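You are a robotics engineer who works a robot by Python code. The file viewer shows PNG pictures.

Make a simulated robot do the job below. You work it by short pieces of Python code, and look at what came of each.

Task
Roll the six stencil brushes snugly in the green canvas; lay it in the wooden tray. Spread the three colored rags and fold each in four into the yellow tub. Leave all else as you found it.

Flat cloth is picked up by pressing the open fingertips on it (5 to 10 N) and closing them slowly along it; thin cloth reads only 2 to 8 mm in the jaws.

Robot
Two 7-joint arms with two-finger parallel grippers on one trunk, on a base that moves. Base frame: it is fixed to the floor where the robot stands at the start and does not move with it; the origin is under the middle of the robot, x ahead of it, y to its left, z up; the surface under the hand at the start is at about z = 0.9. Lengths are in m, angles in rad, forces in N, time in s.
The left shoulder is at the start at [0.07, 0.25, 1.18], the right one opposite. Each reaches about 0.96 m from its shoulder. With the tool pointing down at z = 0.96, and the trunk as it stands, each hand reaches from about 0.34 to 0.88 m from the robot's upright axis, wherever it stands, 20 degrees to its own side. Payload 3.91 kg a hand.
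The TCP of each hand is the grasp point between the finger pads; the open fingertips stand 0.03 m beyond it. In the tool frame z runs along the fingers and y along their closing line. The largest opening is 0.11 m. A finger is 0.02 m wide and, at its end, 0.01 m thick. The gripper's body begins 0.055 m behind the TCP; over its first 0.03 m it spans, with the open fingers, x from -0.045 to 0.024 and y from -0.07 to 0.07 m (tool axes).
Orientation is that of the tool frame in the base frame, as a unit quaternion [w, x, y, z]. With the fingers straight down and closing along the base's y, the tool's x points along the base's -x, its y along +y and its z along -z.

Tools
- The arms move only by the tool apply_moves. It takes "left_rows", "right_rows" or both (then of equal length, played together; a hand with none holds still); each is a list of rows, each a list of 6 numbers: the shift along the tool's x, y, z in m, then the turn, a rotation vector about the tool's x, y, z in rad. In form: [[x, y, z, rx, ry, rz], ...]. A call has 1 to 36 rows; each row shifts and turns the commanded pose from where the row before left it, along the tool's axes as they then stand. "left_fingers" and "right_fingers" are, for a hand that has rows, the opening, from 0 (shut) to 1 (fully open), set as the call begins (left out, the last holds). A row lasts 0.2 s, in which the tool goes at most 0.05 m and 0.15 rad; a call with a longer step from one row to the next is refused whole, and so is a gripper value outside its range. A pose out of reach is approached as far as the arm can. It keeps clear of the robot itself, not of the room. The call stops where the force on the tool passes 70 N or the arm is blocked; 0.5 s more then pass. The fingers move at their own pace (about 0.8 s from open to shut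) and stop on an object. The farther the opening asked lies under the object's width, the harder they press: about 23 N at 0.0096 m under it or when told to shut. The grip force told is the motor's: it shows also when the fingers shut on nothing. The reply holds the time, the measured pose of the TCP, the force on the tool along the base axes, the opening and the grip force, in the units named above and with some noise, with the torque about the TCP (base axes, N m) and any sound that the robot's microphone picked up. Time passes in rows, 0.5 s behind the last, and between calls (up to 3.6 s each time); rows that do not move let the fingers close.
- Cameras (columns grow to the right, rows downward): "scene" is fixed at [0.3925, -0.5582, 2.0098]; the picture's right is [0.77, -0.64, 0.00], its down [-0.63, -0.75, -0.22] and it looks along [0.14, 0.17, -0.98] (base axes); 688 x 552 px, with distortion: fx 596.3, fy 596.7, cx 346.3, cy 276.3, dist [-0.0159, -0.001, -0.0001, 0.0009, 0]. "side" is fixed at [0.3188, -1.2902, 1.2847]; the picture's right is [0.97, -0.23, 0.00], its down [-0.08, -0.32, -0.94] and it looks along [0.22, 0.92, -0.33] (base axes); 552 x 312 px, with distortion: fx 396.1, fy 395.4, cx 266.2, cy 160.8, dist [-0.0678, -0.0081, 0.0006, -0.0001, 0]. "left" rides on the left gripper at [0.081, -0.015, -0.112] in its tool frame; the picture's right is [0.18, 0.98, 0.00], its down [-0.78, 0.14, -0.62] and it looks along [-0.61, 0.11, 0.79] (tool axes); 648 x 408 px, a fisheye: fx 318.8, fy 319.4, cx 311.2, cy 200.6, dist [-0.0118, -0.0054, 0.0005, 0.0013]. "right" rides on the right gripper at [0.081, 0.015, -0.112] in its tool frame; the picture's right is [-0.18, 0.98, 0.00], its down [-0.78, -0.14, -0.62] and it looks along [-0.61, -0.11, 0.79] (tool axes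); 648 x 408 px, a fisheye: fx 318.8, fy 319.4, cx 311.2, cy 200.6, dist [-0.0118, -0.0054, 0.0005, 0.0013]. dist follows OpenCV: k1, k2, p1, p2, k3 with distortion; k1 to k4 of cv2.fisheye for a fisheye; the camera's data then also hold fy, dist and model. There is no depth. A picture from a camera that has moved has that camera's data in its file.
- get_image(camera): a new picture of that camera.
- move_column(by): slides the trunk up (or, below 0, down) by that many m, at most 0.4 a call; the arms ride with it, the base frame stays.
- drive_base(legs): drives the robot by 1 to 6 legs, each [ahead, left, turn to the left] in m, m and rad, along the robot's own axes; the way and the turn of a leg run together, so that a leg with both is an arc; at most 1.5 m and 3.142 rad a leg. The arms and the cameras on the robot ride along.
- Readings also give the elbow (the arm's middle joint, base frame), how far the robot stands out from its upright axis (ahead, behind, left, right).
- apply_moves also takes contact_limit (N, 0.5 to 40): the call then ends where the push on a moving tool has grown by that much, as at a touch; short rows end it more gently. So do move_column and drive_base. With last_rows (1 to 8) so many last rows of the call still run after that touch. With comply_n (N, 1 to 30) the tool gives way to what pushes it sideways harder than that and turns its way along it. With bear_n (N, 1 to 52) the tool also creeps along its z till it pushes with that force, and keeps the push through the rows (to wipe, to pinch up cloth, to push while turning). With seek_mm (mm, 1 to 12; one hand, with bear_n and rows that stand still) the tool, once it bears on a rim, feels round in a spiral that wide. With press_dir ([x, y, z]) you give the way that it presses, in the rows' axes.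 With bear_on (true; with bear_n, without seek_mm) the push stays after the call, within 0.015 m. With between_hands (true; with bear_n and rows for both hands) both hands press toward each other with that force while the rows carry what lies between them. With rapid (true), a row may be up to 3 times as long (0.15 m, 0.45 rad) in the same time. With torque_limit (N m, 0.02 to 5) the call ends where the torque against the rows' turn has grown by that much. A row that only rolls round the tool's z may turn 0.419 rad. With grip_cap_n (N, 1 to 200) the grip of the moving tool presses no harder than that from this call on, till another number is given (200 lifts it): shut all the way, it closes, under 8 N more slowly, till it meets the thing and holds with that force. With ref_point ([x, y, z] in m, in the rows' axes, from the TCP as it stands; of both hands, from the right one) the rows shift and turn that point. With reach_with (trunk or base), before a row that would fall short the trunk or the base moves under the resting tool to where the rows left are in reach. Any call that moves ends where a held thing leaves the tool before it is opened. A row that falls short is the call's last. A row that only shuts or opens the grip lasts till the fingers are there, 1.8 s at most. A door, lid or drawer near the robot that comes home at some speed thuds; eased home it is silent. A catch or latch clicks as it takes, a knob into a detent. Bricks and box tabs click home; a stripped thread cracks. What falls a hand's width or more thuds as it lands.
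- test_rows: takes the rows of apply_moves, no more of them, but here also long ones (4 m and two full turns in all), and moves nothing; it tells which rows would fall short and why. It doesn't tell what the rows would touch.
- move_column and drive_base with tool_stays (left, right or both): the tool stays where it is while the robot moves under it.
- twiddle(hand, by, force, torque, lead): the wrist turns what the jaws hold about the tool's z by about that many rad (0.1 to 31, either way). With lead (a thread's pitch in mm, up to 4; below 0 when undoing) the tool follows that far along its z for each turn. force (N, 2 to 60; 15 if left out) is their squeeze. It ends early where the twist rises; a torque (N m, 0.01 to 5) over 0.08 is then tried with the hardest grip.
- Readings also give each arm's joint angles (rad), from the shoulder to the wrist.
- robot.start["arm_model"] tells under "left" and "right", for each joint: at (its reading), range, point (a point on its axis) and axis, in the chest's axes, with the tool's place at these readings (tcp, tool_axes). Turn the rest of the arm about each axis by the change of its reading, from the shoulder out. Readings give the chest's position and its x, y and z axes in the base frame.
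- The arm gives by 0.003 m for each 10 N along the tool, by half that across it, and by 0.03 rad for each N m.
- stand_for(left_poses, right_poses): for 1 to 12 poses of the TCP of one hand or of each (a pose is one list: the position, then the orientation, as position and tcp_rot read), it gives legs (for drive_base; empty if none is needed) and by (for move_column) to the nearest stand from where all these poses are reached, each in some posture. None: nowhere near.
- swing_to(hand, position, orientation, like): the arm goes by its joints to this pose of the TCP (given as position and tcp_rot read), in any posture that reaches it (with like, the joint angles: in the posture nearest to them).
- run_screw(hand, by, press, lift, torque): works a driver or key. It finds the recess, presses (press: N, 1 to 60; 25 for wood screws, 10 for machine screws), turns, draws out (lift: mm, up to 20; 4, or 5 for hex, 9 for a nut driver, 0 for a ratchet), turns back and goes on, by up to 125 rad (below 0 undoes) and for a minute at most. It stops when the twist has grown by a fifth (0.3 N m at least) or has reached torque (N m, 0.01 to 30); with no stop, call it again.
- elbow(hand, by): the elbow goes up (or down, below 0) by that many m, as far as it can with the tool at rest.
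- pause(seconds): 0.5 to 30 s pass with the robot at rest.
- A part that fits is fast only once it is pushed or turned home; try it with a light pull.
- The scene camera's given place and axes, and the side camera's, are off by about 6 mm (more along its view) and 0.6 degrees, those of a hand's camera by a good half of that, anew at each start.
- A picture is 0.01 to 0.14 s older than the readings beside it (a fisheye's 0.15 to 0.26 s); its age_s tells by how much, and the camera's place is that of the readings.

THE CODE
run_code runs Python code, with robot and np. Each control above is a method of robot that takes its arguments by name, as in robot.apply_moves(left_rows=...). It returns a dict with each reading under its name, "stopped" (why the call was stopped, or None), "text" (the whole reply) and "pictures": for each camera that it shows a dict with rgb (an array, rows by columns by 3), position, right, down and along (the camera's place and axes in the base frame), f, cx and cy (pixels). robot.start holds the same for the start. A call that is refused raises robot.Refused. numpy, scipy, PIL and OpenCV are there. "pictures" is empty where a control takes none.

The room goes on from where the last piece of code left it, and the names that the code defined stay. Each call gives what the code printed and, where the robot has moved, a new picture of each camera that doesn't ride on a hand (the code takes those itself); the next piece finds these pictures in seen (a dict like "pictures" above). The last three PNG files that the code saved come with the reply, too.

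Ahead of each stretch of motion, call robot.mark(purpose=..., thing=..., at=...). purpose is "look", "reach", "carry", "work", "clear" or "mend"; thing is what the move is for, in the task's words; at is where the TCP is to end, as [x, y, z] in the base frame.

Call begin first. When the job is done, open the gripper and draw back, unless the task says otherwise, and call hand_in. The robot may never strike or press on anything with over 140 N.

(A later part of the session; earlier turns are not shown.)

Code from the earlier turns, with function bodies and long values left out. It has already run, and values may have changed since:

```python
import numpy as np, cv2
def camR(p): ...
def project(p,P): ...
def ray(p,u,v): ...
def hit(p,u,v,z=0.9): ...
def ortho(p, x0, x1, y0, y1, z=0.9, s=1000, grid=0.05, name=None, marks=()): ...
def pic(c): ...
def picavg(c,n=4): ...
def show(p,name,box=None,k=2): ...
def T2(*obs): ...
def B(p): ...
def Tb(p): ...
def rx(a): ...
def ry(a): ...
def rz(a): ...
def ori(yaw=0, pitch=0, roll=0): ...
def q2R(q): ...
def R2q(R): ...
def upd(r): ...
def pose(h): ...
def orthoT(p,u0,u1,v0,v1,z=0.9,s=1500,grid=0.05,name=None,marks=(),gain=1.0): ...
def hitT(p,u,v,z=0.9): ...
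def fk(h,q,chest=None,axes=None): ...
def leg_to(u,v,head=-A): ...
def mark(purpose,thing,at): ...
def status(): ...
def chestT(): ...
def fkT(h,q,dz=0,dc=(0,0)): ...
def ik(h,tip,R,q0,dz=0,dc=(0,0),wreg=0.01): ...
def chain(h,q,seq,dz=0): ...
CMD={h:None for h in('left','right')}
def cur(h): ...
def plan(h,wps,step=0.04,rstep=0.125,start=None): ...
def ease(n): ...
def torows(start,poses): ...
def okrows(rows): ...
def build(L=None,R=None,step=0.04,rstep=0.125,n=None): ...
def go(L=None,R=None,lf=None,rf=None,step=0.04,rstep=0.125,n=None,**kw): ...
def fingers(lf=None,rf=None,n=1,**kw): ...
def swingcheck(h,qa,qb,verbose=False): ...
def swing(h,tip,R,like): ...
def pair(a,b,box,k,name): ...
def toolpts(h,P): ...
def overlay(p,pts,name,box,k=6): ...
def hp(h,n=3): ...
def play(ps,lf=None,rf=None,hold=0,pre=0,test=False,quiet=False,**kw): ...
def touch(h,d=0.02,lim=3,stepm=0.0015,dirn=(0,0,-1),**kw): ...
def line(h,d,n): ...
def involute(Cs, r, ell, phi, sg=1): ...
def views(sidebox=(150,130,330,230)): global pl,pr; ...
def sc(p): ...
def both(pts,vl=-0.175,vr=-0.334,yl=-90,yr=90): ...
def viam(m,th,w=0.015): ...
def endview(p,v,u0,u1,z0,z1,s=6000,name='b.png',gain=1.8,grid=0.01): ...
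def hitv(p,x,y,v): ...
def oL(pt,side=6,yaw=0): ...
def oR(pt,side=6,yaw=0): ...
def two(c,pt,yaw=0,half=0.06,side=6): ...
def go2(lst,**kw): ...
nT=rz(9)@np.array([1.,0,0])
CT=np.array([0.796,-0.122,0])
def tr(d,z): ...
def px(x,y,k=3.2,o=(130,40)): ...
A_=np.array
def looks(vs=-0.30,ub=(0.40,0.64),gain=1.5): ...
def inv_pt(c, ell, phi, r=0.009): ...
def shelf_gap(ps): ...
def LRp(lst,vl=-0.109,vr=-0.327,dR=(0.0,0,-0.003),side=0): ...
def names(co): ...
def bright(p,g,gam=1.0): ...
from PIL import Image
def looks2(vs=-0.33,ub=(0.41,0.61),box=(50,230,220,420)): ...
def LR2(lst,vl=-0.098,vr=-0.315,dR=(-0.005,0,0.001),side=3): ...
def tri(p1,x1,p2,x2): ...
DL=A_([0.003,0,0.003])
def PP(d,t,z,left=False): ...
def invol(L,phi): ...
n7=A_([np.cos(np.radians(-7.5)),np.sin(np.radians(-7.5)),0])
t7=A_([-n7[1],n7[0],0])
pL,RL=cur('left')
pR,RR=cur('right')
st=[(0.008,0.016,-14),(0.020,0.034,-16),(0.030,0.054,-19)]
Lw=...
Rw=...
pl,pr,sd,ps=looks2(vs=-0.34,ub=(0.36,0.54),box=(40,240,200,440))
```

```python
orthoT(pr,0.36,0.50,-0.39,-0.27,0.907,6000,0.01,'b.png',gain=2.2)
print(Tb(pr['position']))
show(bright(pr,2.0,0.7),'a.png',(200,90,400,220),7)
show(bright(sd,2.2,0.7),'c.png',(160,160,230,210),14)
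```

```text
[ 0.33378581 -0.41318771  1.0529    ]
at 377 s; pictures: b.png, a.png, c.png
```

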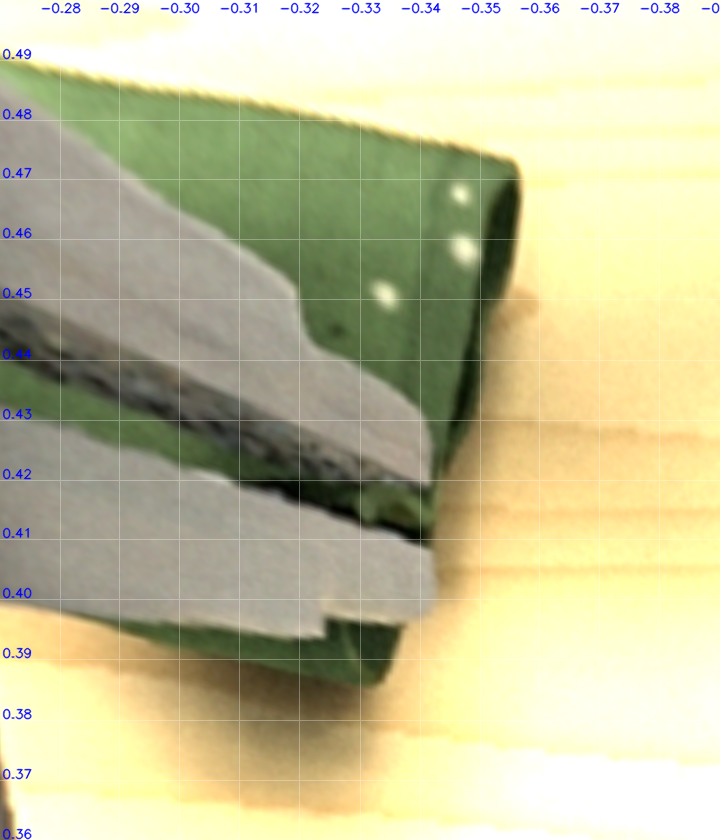

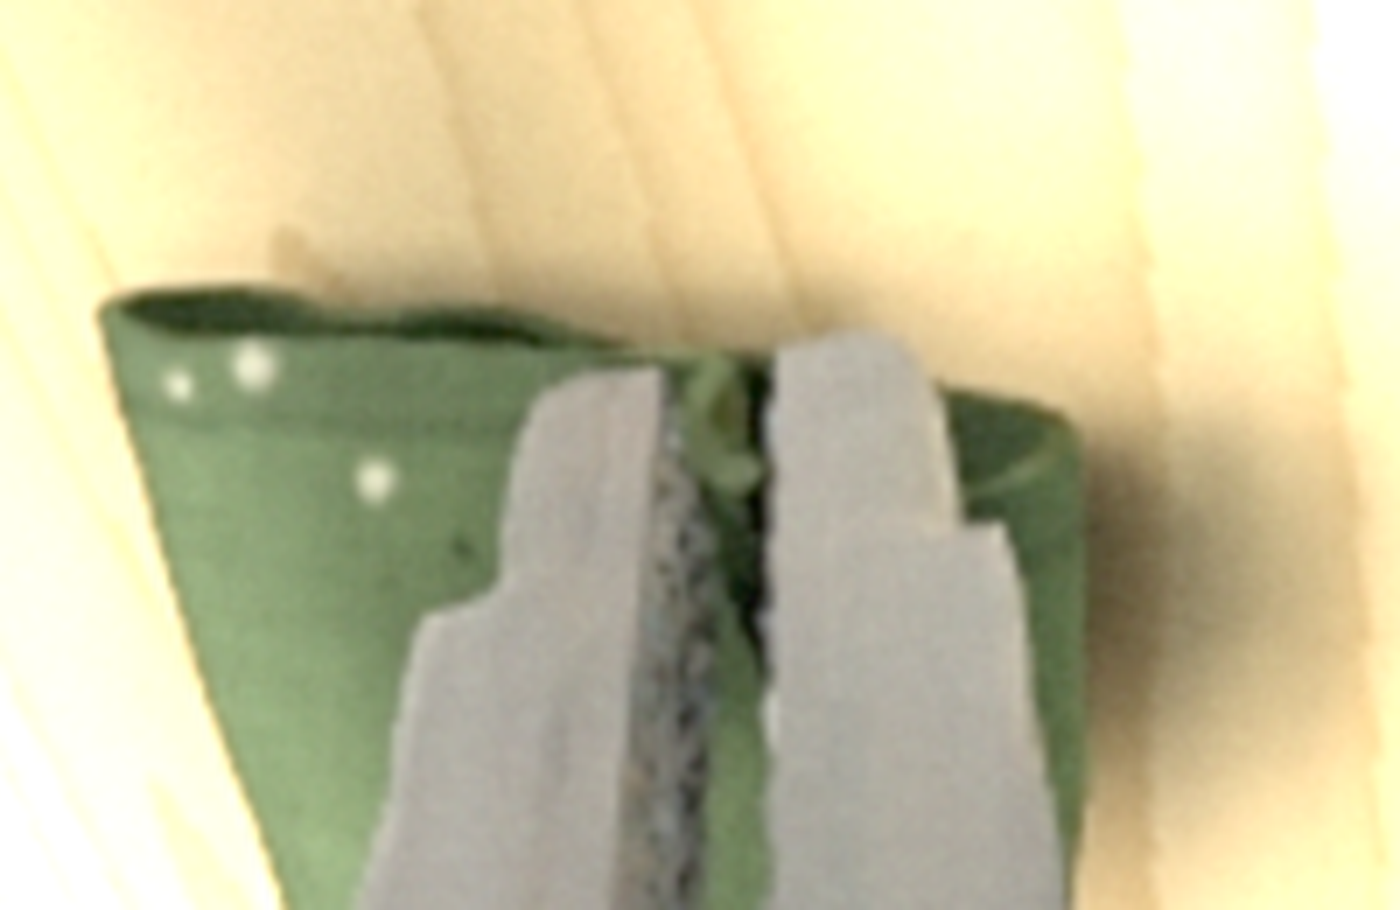

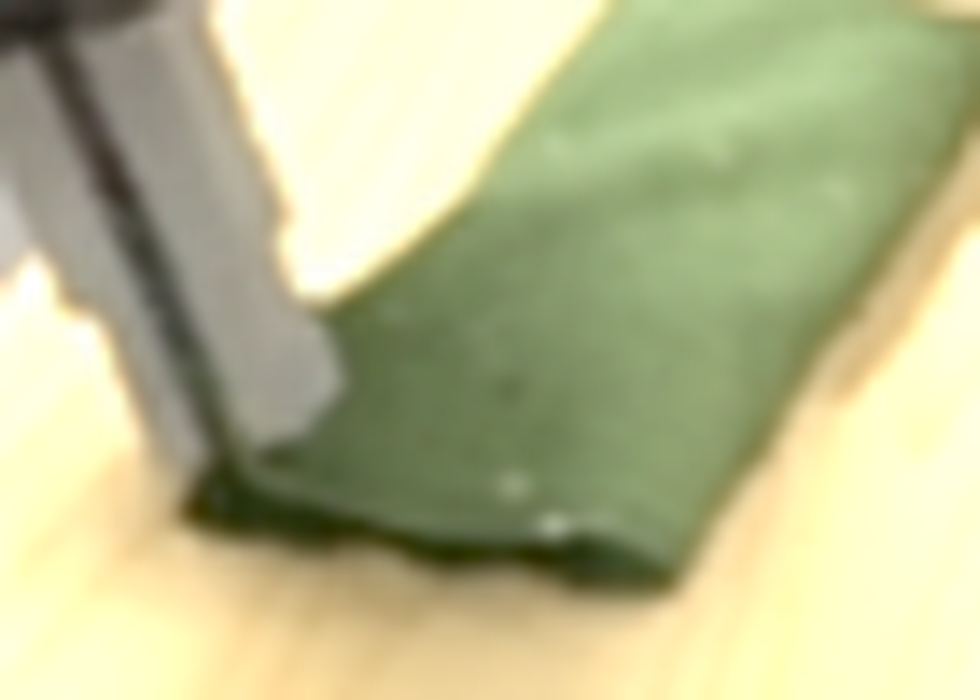

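```python
CMD['right']=None
pR,RR=cur('right')
n13=A_([np.cos(np.radians(-13)),np.sin(np.radians(-13)),0]); t13=A_([-n13[1],n13[0],0])
RR1=oR(-6,0,-13)
cR=A_([0.388,-0.321,0.903])+n13*0.014
mark('mend','green canvas roll',cR+[0,0,0.03])
go(R=[(pR+[-0.001,0.002,0.004],oR(-16,0,-9)),(cR+[0,0,0.021],oR(-9,0,-12)),(cR,RR1)],rf=0.046,pre=2,step=0.007,rstep=0.06,hold=1)
pr=hp('right',6);sd=picavg('side',6)
show(bright(pr,2.0,0.7),'a.png',(180,80,420,230),6)
show(bright(sd,2.2,0.7),'c.png',(150,160,230,210),14)
```

```text
right tip [ 0.4018 -0.3246  0.9037] err [ 0.2 -0.4  0.7] [ 0.1 -0.1 -0. ] F [0.1 0.1 2.7] w 0.0456 gf 0.1
at 380 s; pictures: scene, side, a.png, c.png
```

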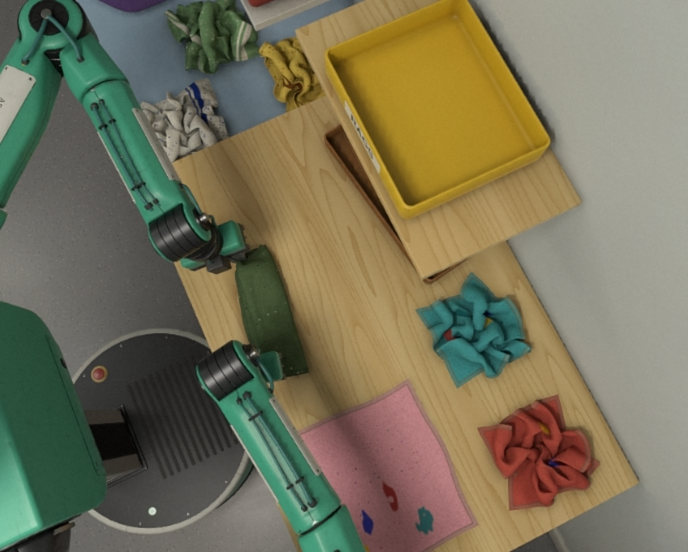

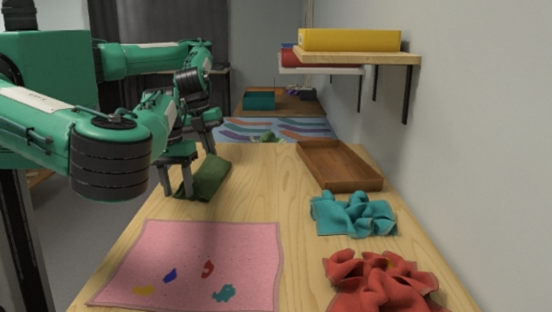

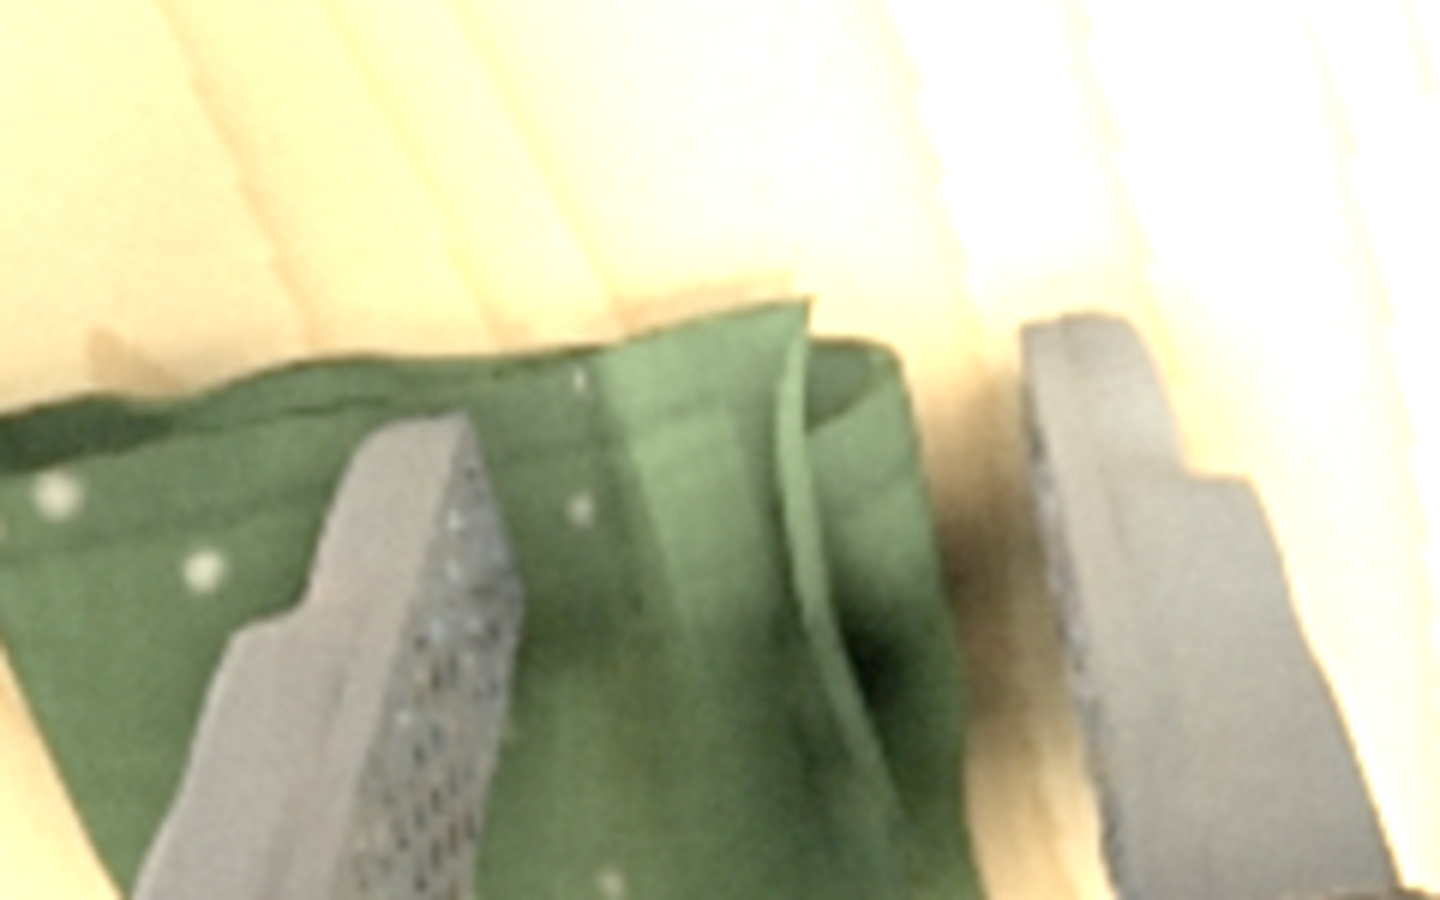

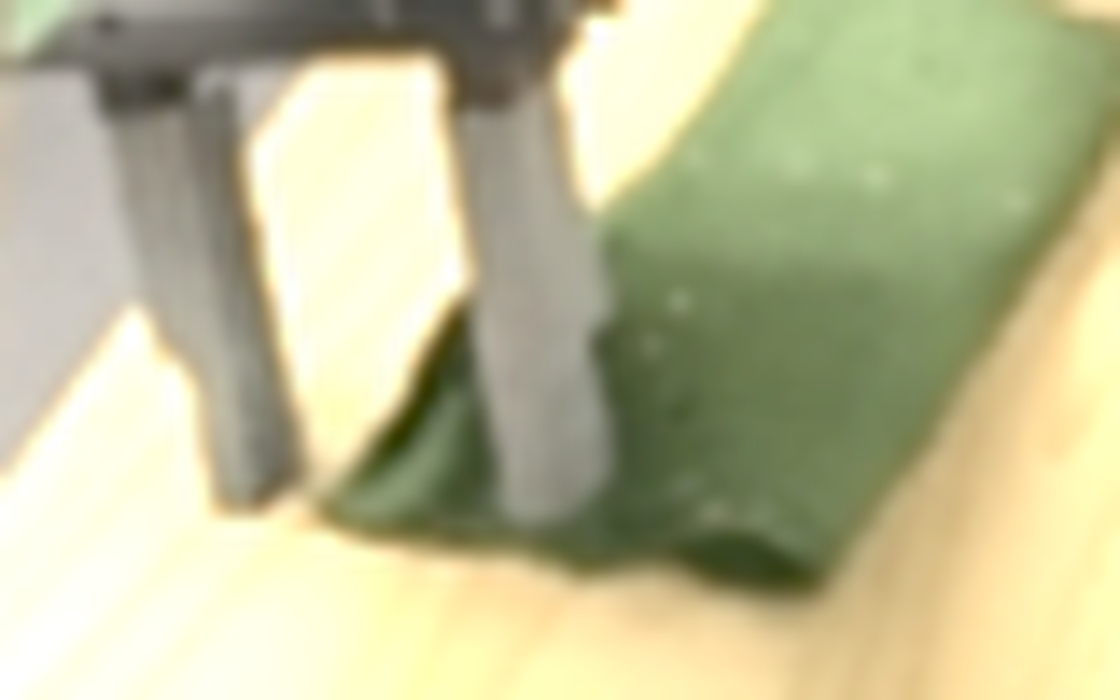

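```python
CMD['right']=None
play({'right':line('right',n13*0.014+[0,0,-0.0003],7)},rf=0,grip_cap_n=7.8,hold=2)
fingers(rf=0,n=2,grip_cap_n=200)
pr=hp('right',6);sd=picavg('side',6)
show(bright(pr,2.0,0.7),'a.png',(180,80,420,230),6)
show(bright(sd,2.2,0.7),'c.png',(150,160,230,210),14)
```

```text
right tip [ 0.4154 -0.3273  0.9024] err [-0.1  0.5 -1. ] [-0.1  0.2 -0. ] F [-0.6 -0.6  1.7] w 0.0147 gf 0.7
right tip [ 0.4153 -0.3276  0.9027] err [-0.  -0.3  0.3] [0. 0. 0.] F [-0.1 -0.2  2.6] w 0.0067 gf 10.9
at 383 s; pictures: scene, side, a.png, c.png
```

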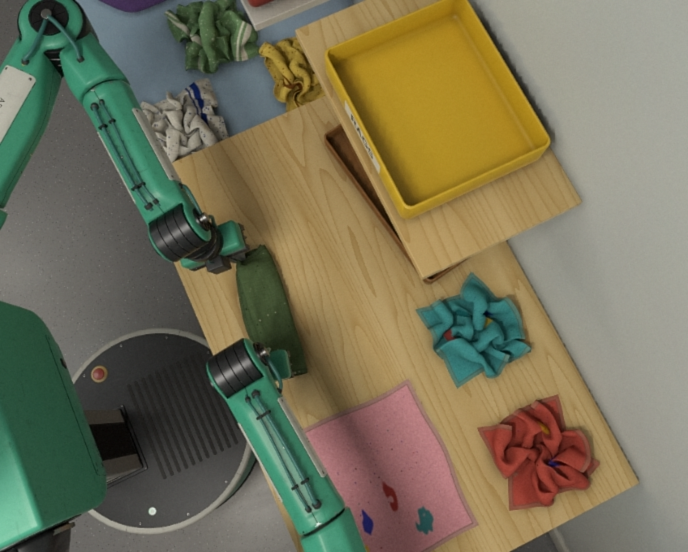

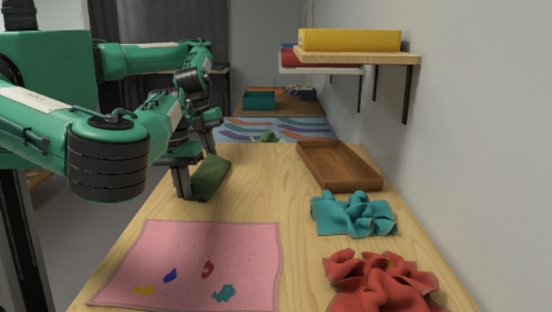

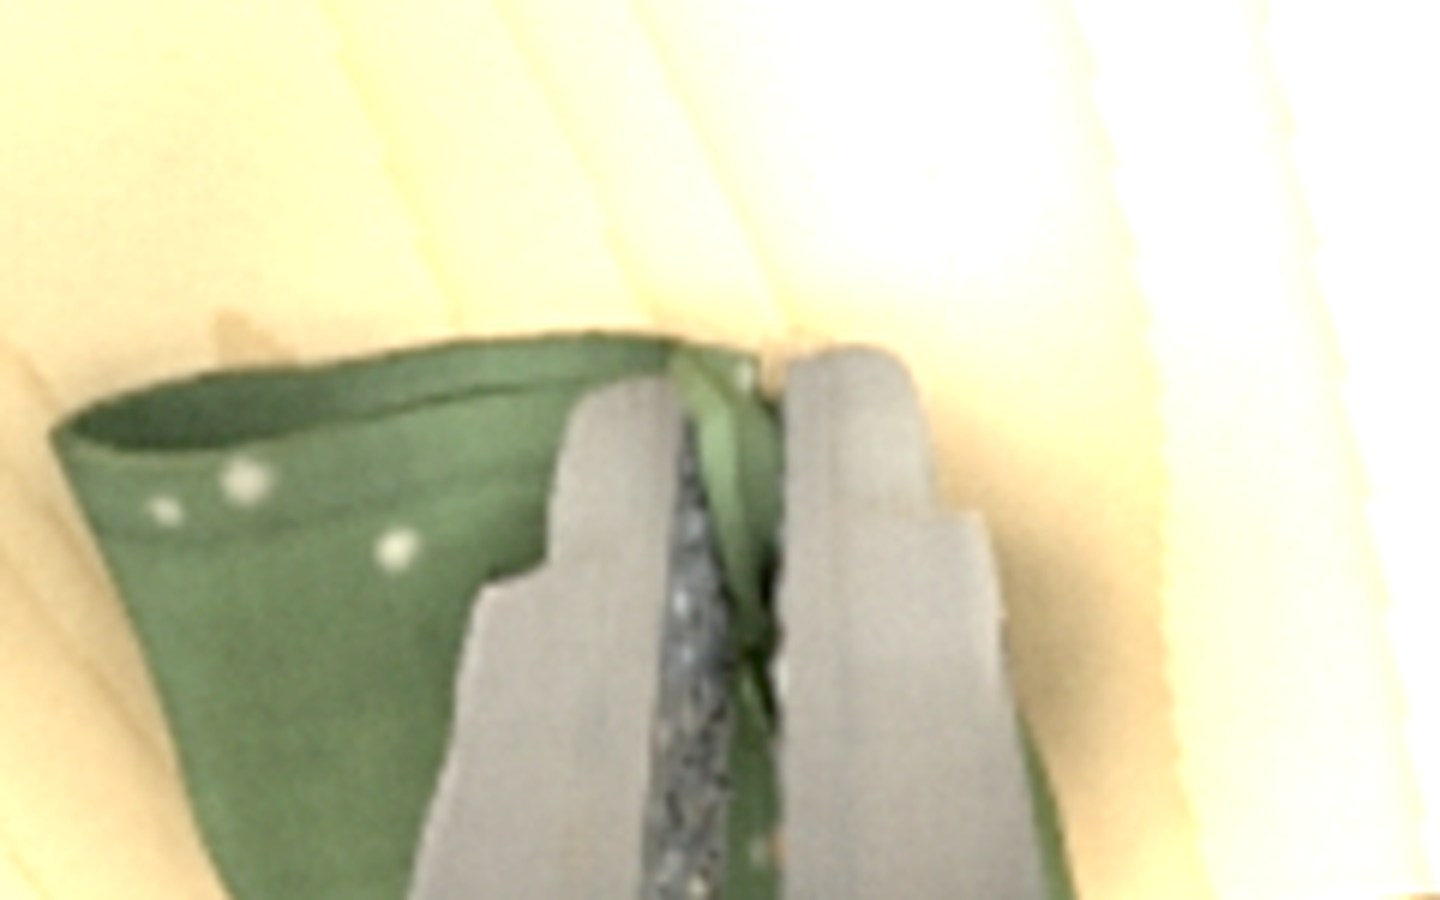

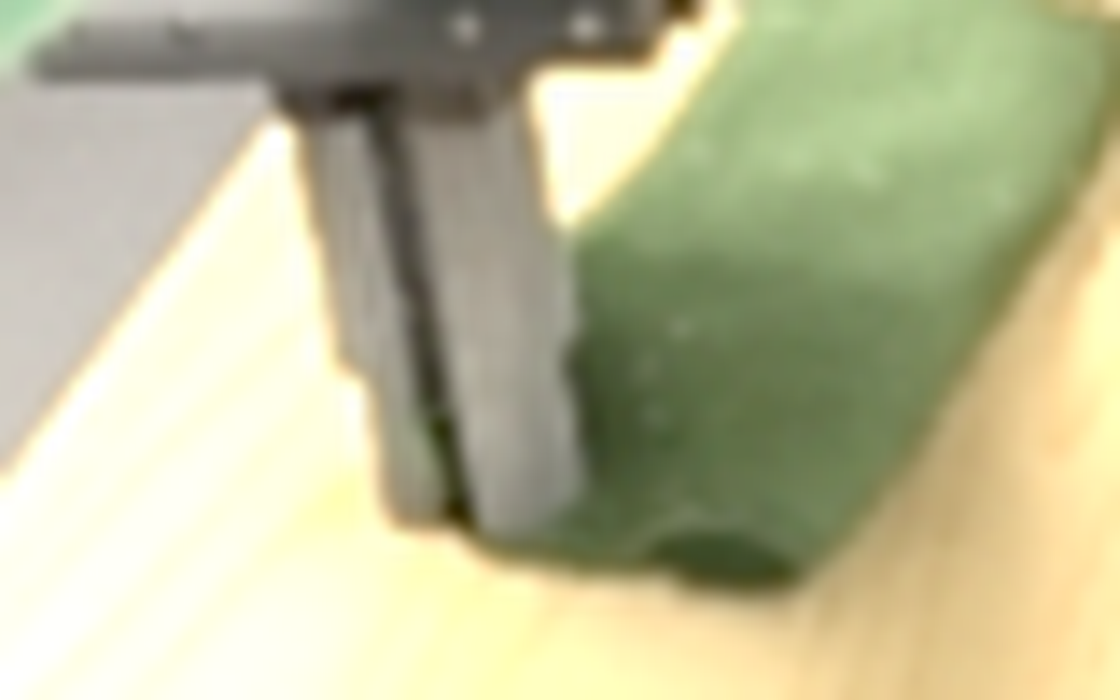

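```python
CMD['left']=CMD['right']=None
pL,RL=cur('left');pR,RR=cur('right')
mark('carry','green canvas roll',[0.44,-0.333,0.995])
Lw=[(pL,RL),(A_([0.458,-0.106,0.938]),oL(-14,0,-8)),(A_([0.470,-0.107,0.957]),oL(-15,0,-8))]
Rw=[(pR+[0,0,0.006],RR),(A_([0.423,-0.330,0.930]),oR(-10,0,-11)),(A_([0.436,-0.332,0.953]),oR(-14,0,-9))]
go(L=Lw,R=Rw,rf=0,grip_cap_n=200,pre=2,step=0.007)
pl=hp('left',6);pr=hp('right',6);sd=picavg('side',6)
Image.fromarray(cv2.resize(np.hstack([bright(pl,2.0,0.7)['rgb'][50:230,230:430],bright(pr,2.0,0.7)['rgb'][50:230,200:400]]),None,fx=3.8,fy=3.8,interpolation=cv2.INTER_CUBIC)).save('a.png')
endview(sd,-0.34,0.39,0.57,0.885,1.02,s=6000,name='b.png',gain=2.2)
```

```text
left tip [ 0.47   -0.107   0.9572] err [-0.   0.   0.2] [-0.3  0.5 -0.1] F [-0.5 -0.2 -0.2] w 0.0035 gf 23.0
right tip [ 0.4355 -0.332   0.9527] err [-0.5  0.  -0.3] [-0.2  0.  -0.2] F [-0.4 -0.  -0.3] w 0.0062 gf 10.0
at 386 s; pictures: scene, side, a.png, b.png
```

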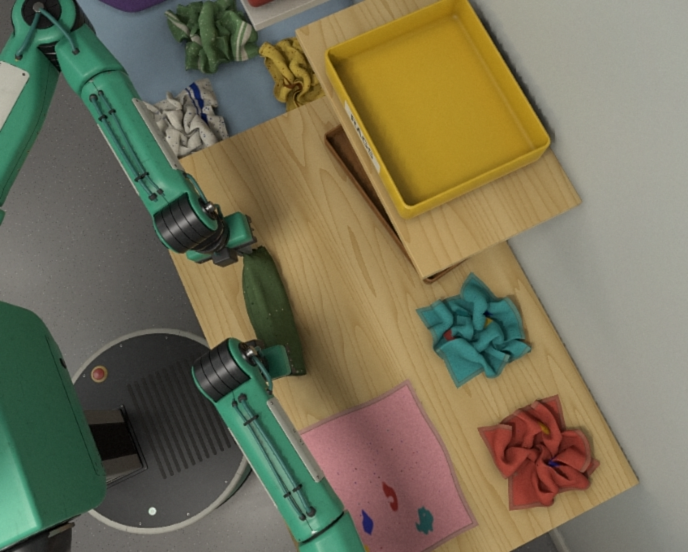

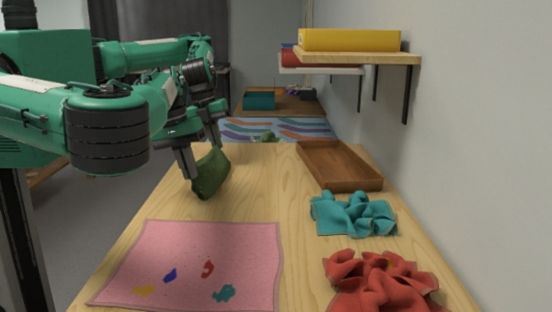

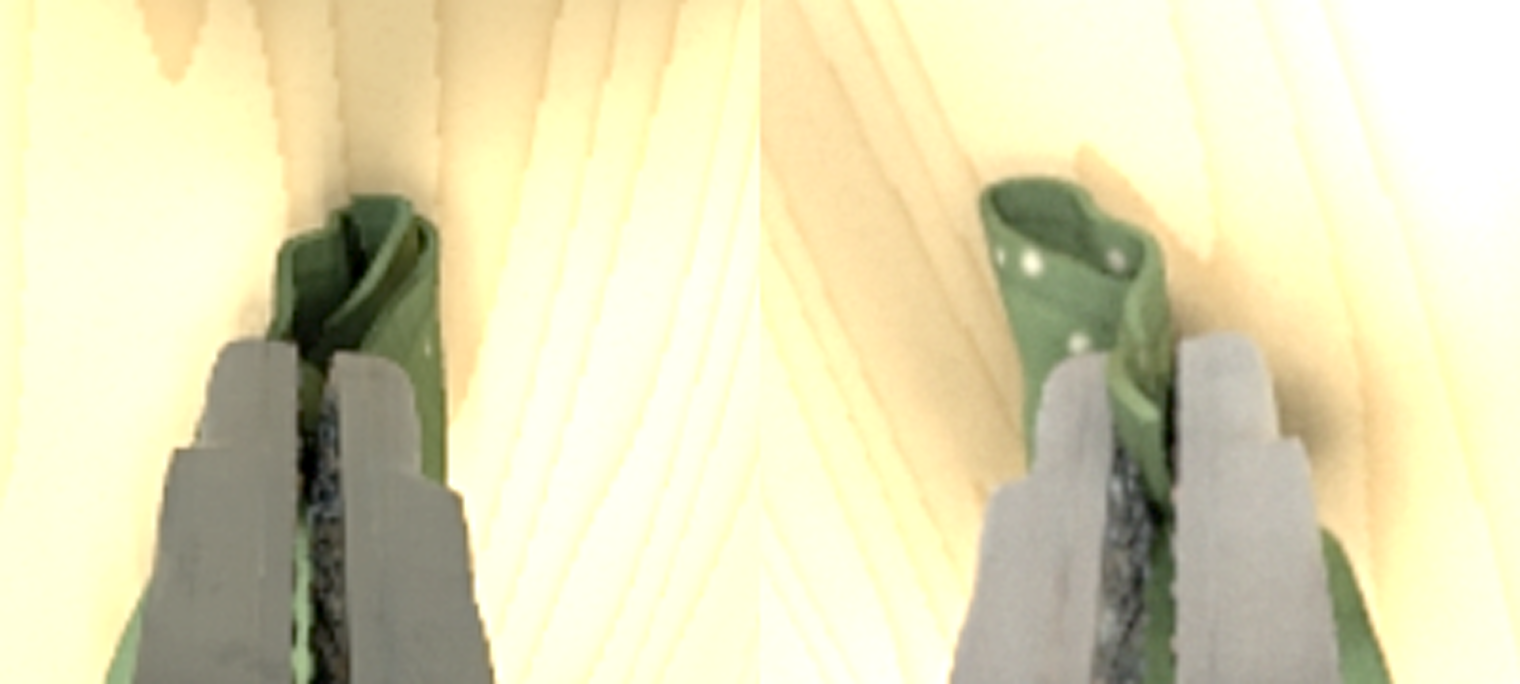

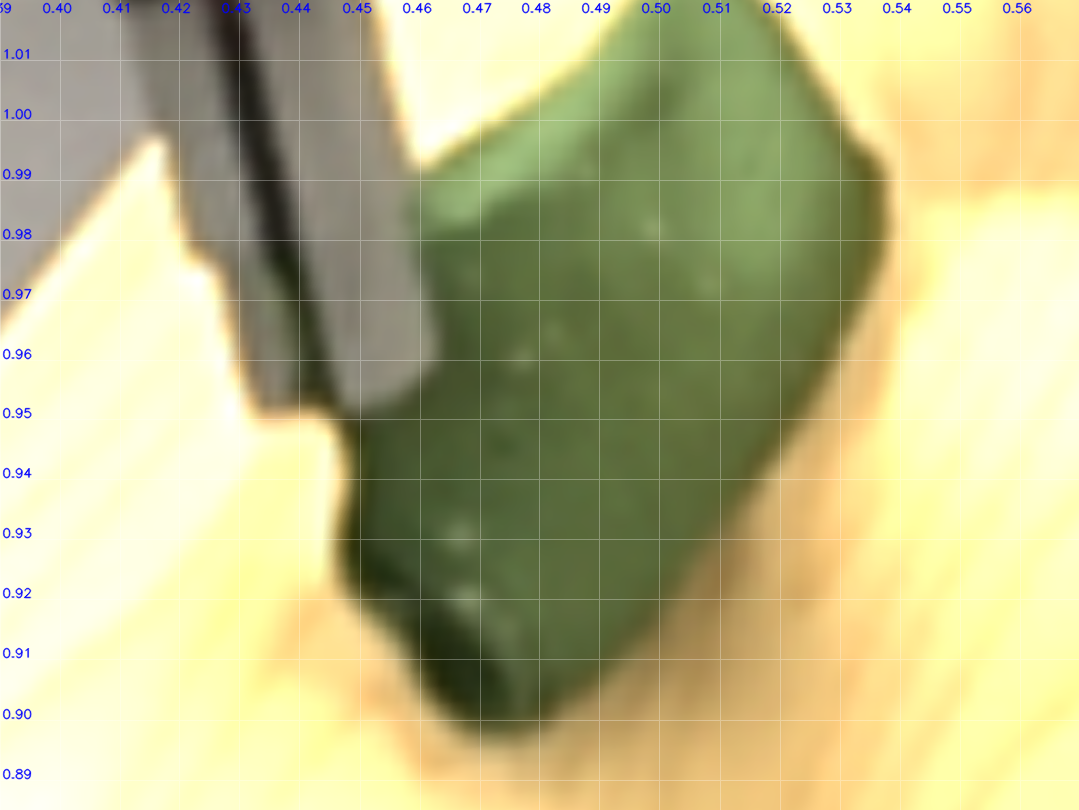

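```python
CMD['left']=CMD['right']=None
Lw=[(A_([0.480,-0.107,0.975]),oL(-16,0,-8)),(A_([0.490,-0.106,0.990]),oL(-18,0,-7))]
Rw=[(A_([0.448,-0.333,0.971]),oR(-16,0,-8)),(A_([0.461,-0.333,0.987]),oR(-18,0,-7))]
go(L=Lw,R=Rw,rf=0,grip_cap_n=25,pre=1,step=0.008)
pl=hp('left',6);pr=hp('right',6);sd=picavg('side',6);ps=sc(picavg('scene',4))
Image.fromarray(cv2.resize(np.hstack([bright(pl,2.0,0.7)['rgb'][50:230,230:430],bright(pr,2.0,0.7)['rgb'][50:230,200:400]]),None,fx=3.8,fy=3.8,interpolation=cv2.INTER_CUBIC)).save('a.png')
endview(sd,-0.34,0.40,0.58,0.885,1.04,s=5500,name='b.png',gain=2.2)
orthoT(ps,0.38,0.58,-0.40,-0.06,0.95,3400,0.02,'c.png',gain=1.7)
```

```text
left tip [ 0.489  -0.107   0.9897] err [-1.  -1.  -0.3] [ 0.  -0.1  0.1] F [-0.5 -0.2 -0.5] w 0.0035 gf 23.1
right tip [ 0.4613 -0.3328  0.987 ] err [ 0.3  0.2 -0. ] [-0.1 -0.1 -0.1] F [-0.6 -0.5 -0.8] w 0.0062 gf 10.1
at 389 s; pictures: scene, side, a.png, b.png, c.png
```

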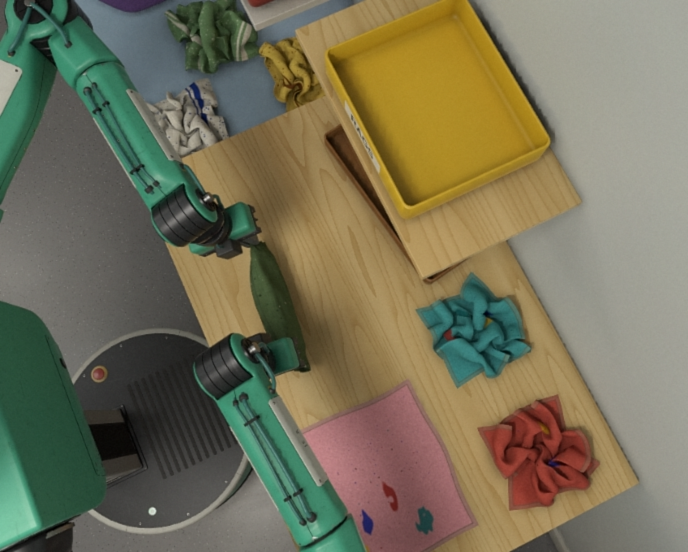

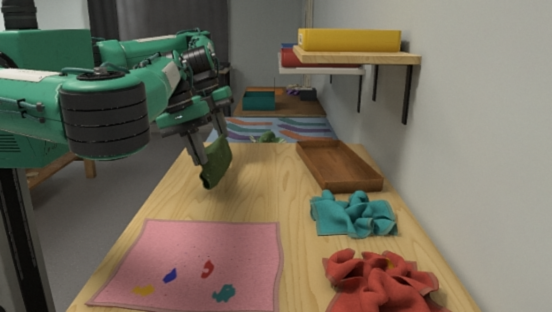

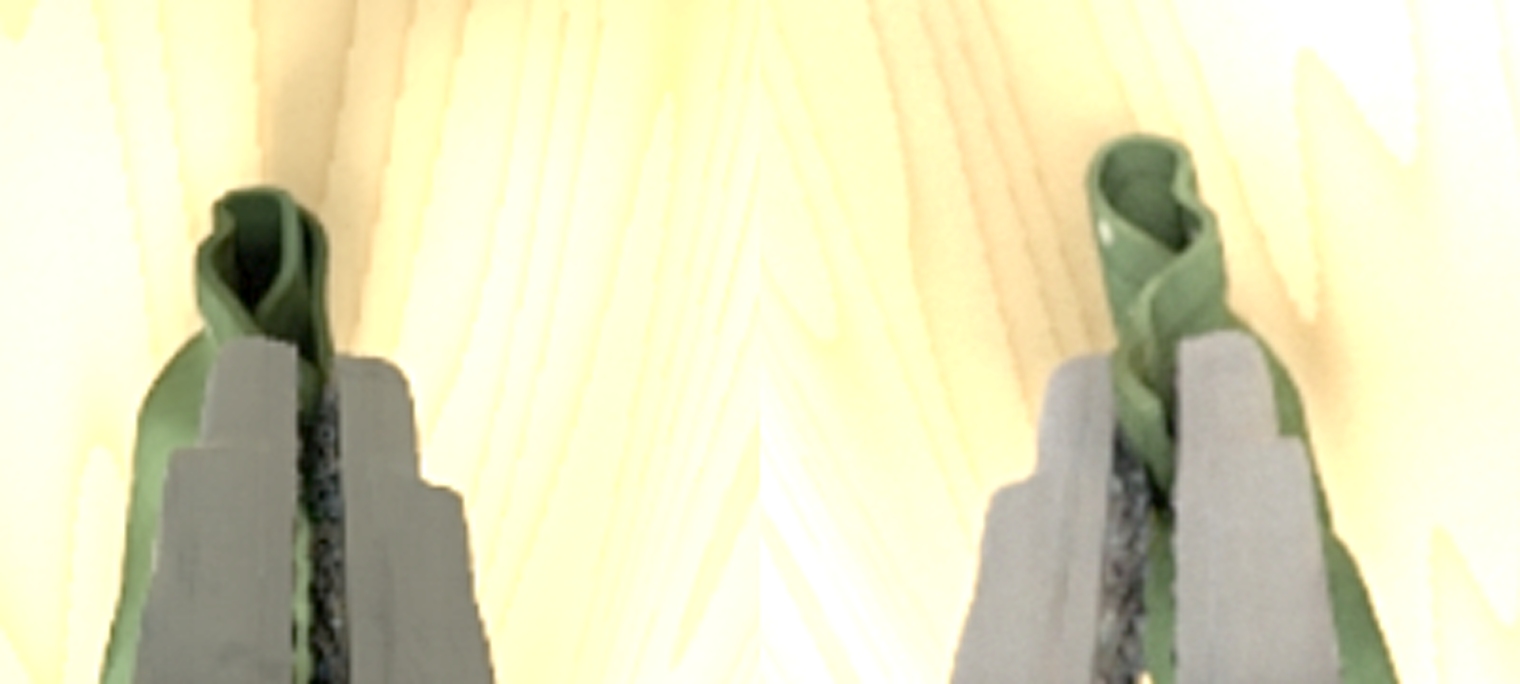

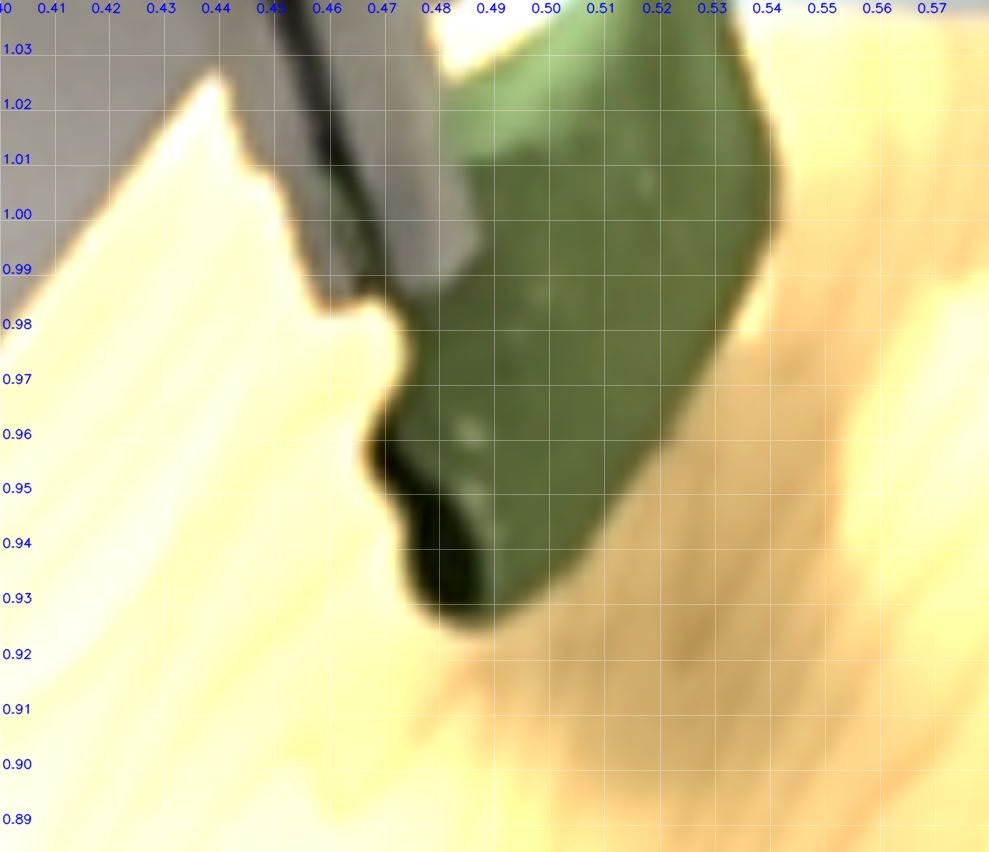

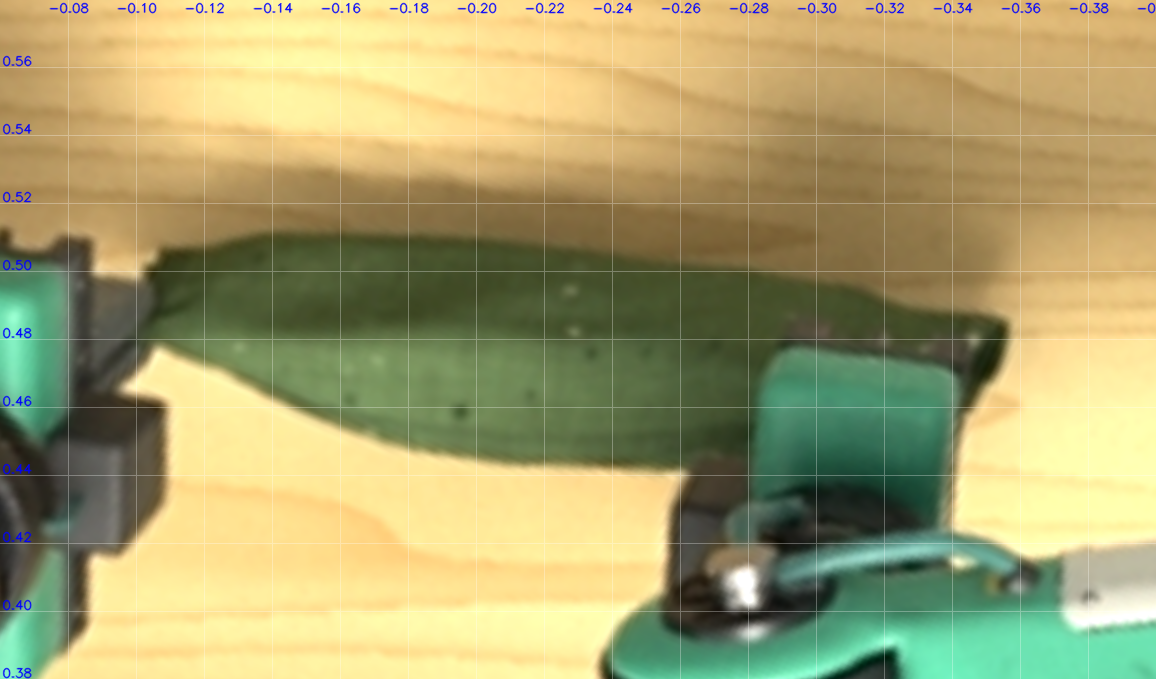

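```python
print(CT,nT)
HS=0.1138
def pair(c,yaw,pt,side=0):
    c=A_(c);a=np.radians(yaw);t=A_([-np.sin(a),np.cos(a),0])
    return (c+t*HS,oL(pt,side,yaw)),(c-t*HS-DL,oR(pt,side,yaw))
def pairs(lst):
    P=[pair(*x) for x in lst]
    return dict(L=[p[0] for p in P],R=[p[1] for p in P])
way=[([0.53,-0.205,1.003],-3,-27),([0.60,-0.170,1.012],3,-39),(tr(-0.125,1.013),8,-47)]
rest=[(tr(-0.05,1.012),9,-48),(tr(-0.048,0.966),9,-44),(tr(-0.02,0.955),9,-40),(tr(0.008,0.94),9,-35),(tr(0.02,0.925),9,-30)]
CMD['left']=CMD['right']=None
w=pairs(way+rest);print(shelf_gap(w['L']),shelf_gap(w['R']))
go(**w,step=0.025,test=True)
mark('carry','green canvas roll',tr(-0.0,0.95)+[0.018,-0.112,0])
go(**pairs(way),step=0.018,rstep=0.05)
pl=hp('left',5);pr=hp('right',5);sd=picavg('side',6)
orthoT(pl,0.66,0.92,-0.10,0.10,0.937,3500,0.02,'a.png',gain=1.6)
orthoT(pr,0.66,0.92,-0.35,-0.15,0.934,3500,0.02,'b.png',gain=1.6)
show(bright(sd,1.8,0.8),'c.png',(220,100,400,215),6)
```

```text
[ 0.796 -0.122  0.   ] [0.98768834 0.15643447 0.        ]
[0.249 0.23  0.193 0.127 0.134 0.107 0.09  0.091] [0.264 0.222 0.166 0.099 0.112 0.093 0.09  0.094]
every row is in reach
left tip [ 0.6571 -0.0286  1.014 ] err [0.4 0.3 1. ] [ 0.1 -0.1 -0.1] F [-0.4 -0.1 -0.6] w 0.0035 gf 22.4
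right tip [ 0.6845 -0.2534  1.011 ] err [-0.8  0.8  1. ] [0.3 0.1 0. ] F [ 0.4 -1.  -0.9] w 0.0045 gf 23.0
at 396 s; pictures: scene, side, a.png, b.png, c.png
```

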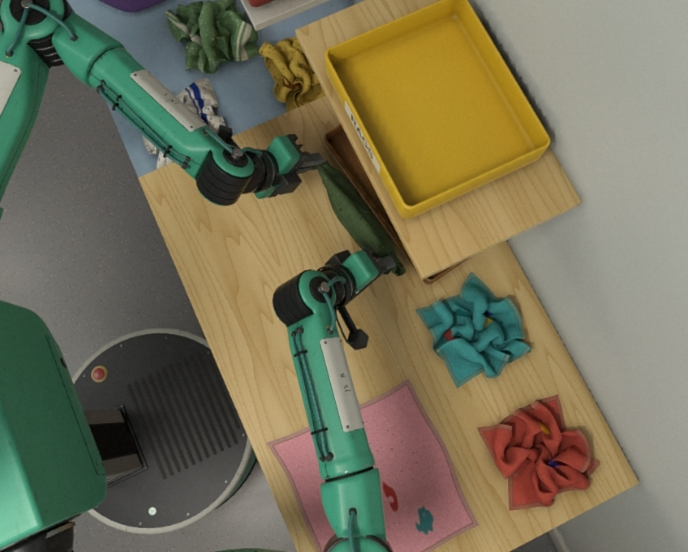

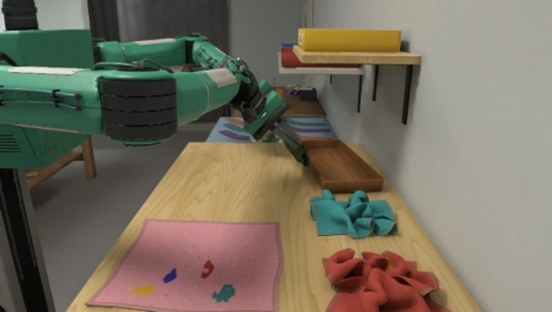

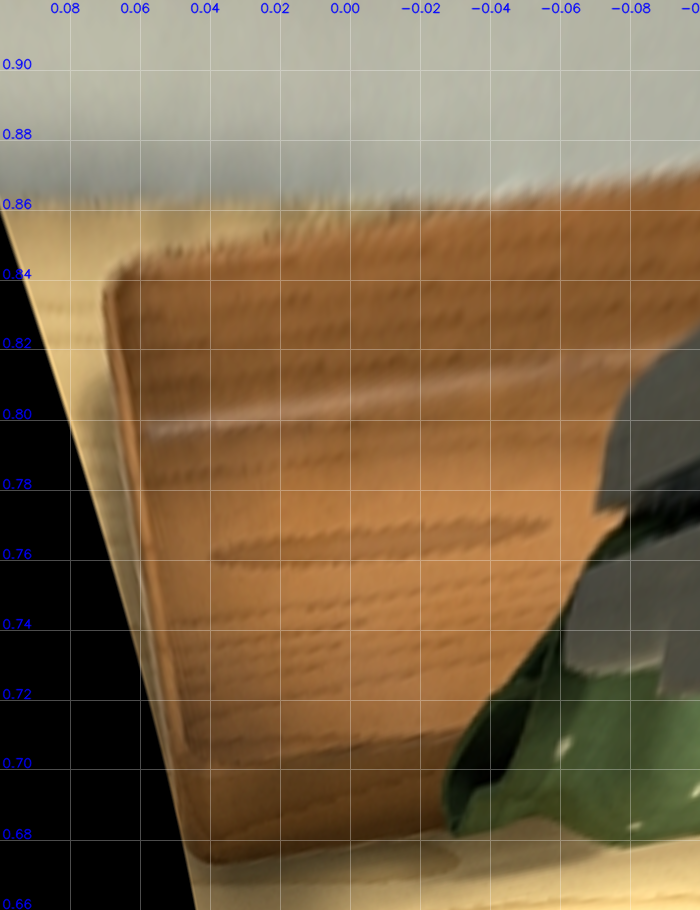

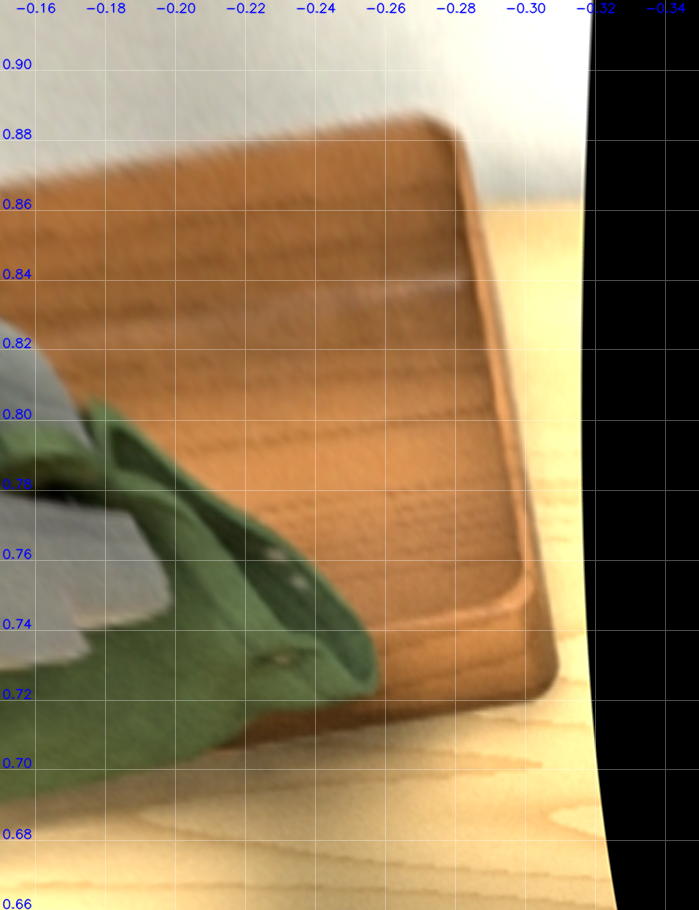

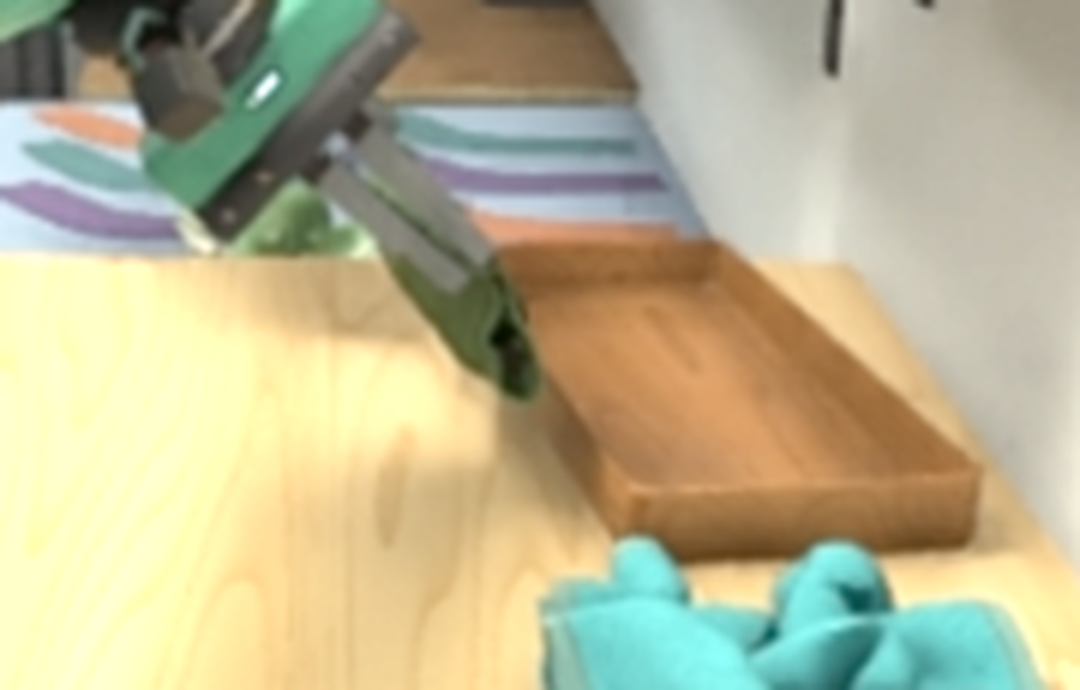

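```python
CT=A_([0.7955,-0.113,0]); tT=A_([-nT[1],nT[0],0])
CMD['left']=CMD['right']=None
w=pairs([(tr(-0.075,1.013),9,-48),(tr(-0.050,1.005),9,-48),(tr(-0.045,0.985),9,-46),(tr(-0.042,0.966),9,-43)])
print(shelf_gap(w['L']),shelf_gap(w['R']))
go(**w,step=0.012,rstep=0.05)
def lookT(name=''):
    pl=hp('left',6);pr=hp('right',6);sd=picavg('side',8)
    Image.fromarray(cv2.resize(np.hstack([bright(pl,2.0,0.75)['rgb'][30:260,170:450],bright(pr,2.0,0.75)['rgb'][30:260,190:470]]),None,fx=2.7,fy=2.7,interpolation=cv2.INTER_CUBIC)).save('a.png')
    show(bright(sd,2.0,0.75),'c.png',(270,110,400,205),9)
    return pl,pr,sd
pl,pr,sd=lookT()
```

```text
[0.15  0.13  0.128 0.126] [0.121 0.103 0.104 0.105]
left tip [ 0.7358 -0.0072  0.9663] err [-0.4  0.   0.3] [-0.  -0.2  0.3] F [-0.4 -0.  -0.2] w 0.0035 gf 23.2
right tip [ 0.7691 -0.2315  0.9638] err [0.3 0.5 0.8] [-0.1 -0.5  0.3] F [ 0.3 -0.8 -0.7] w 0.0045 gf 22.9
at 403 s; pictures: scene, side, a.png, c.png
```

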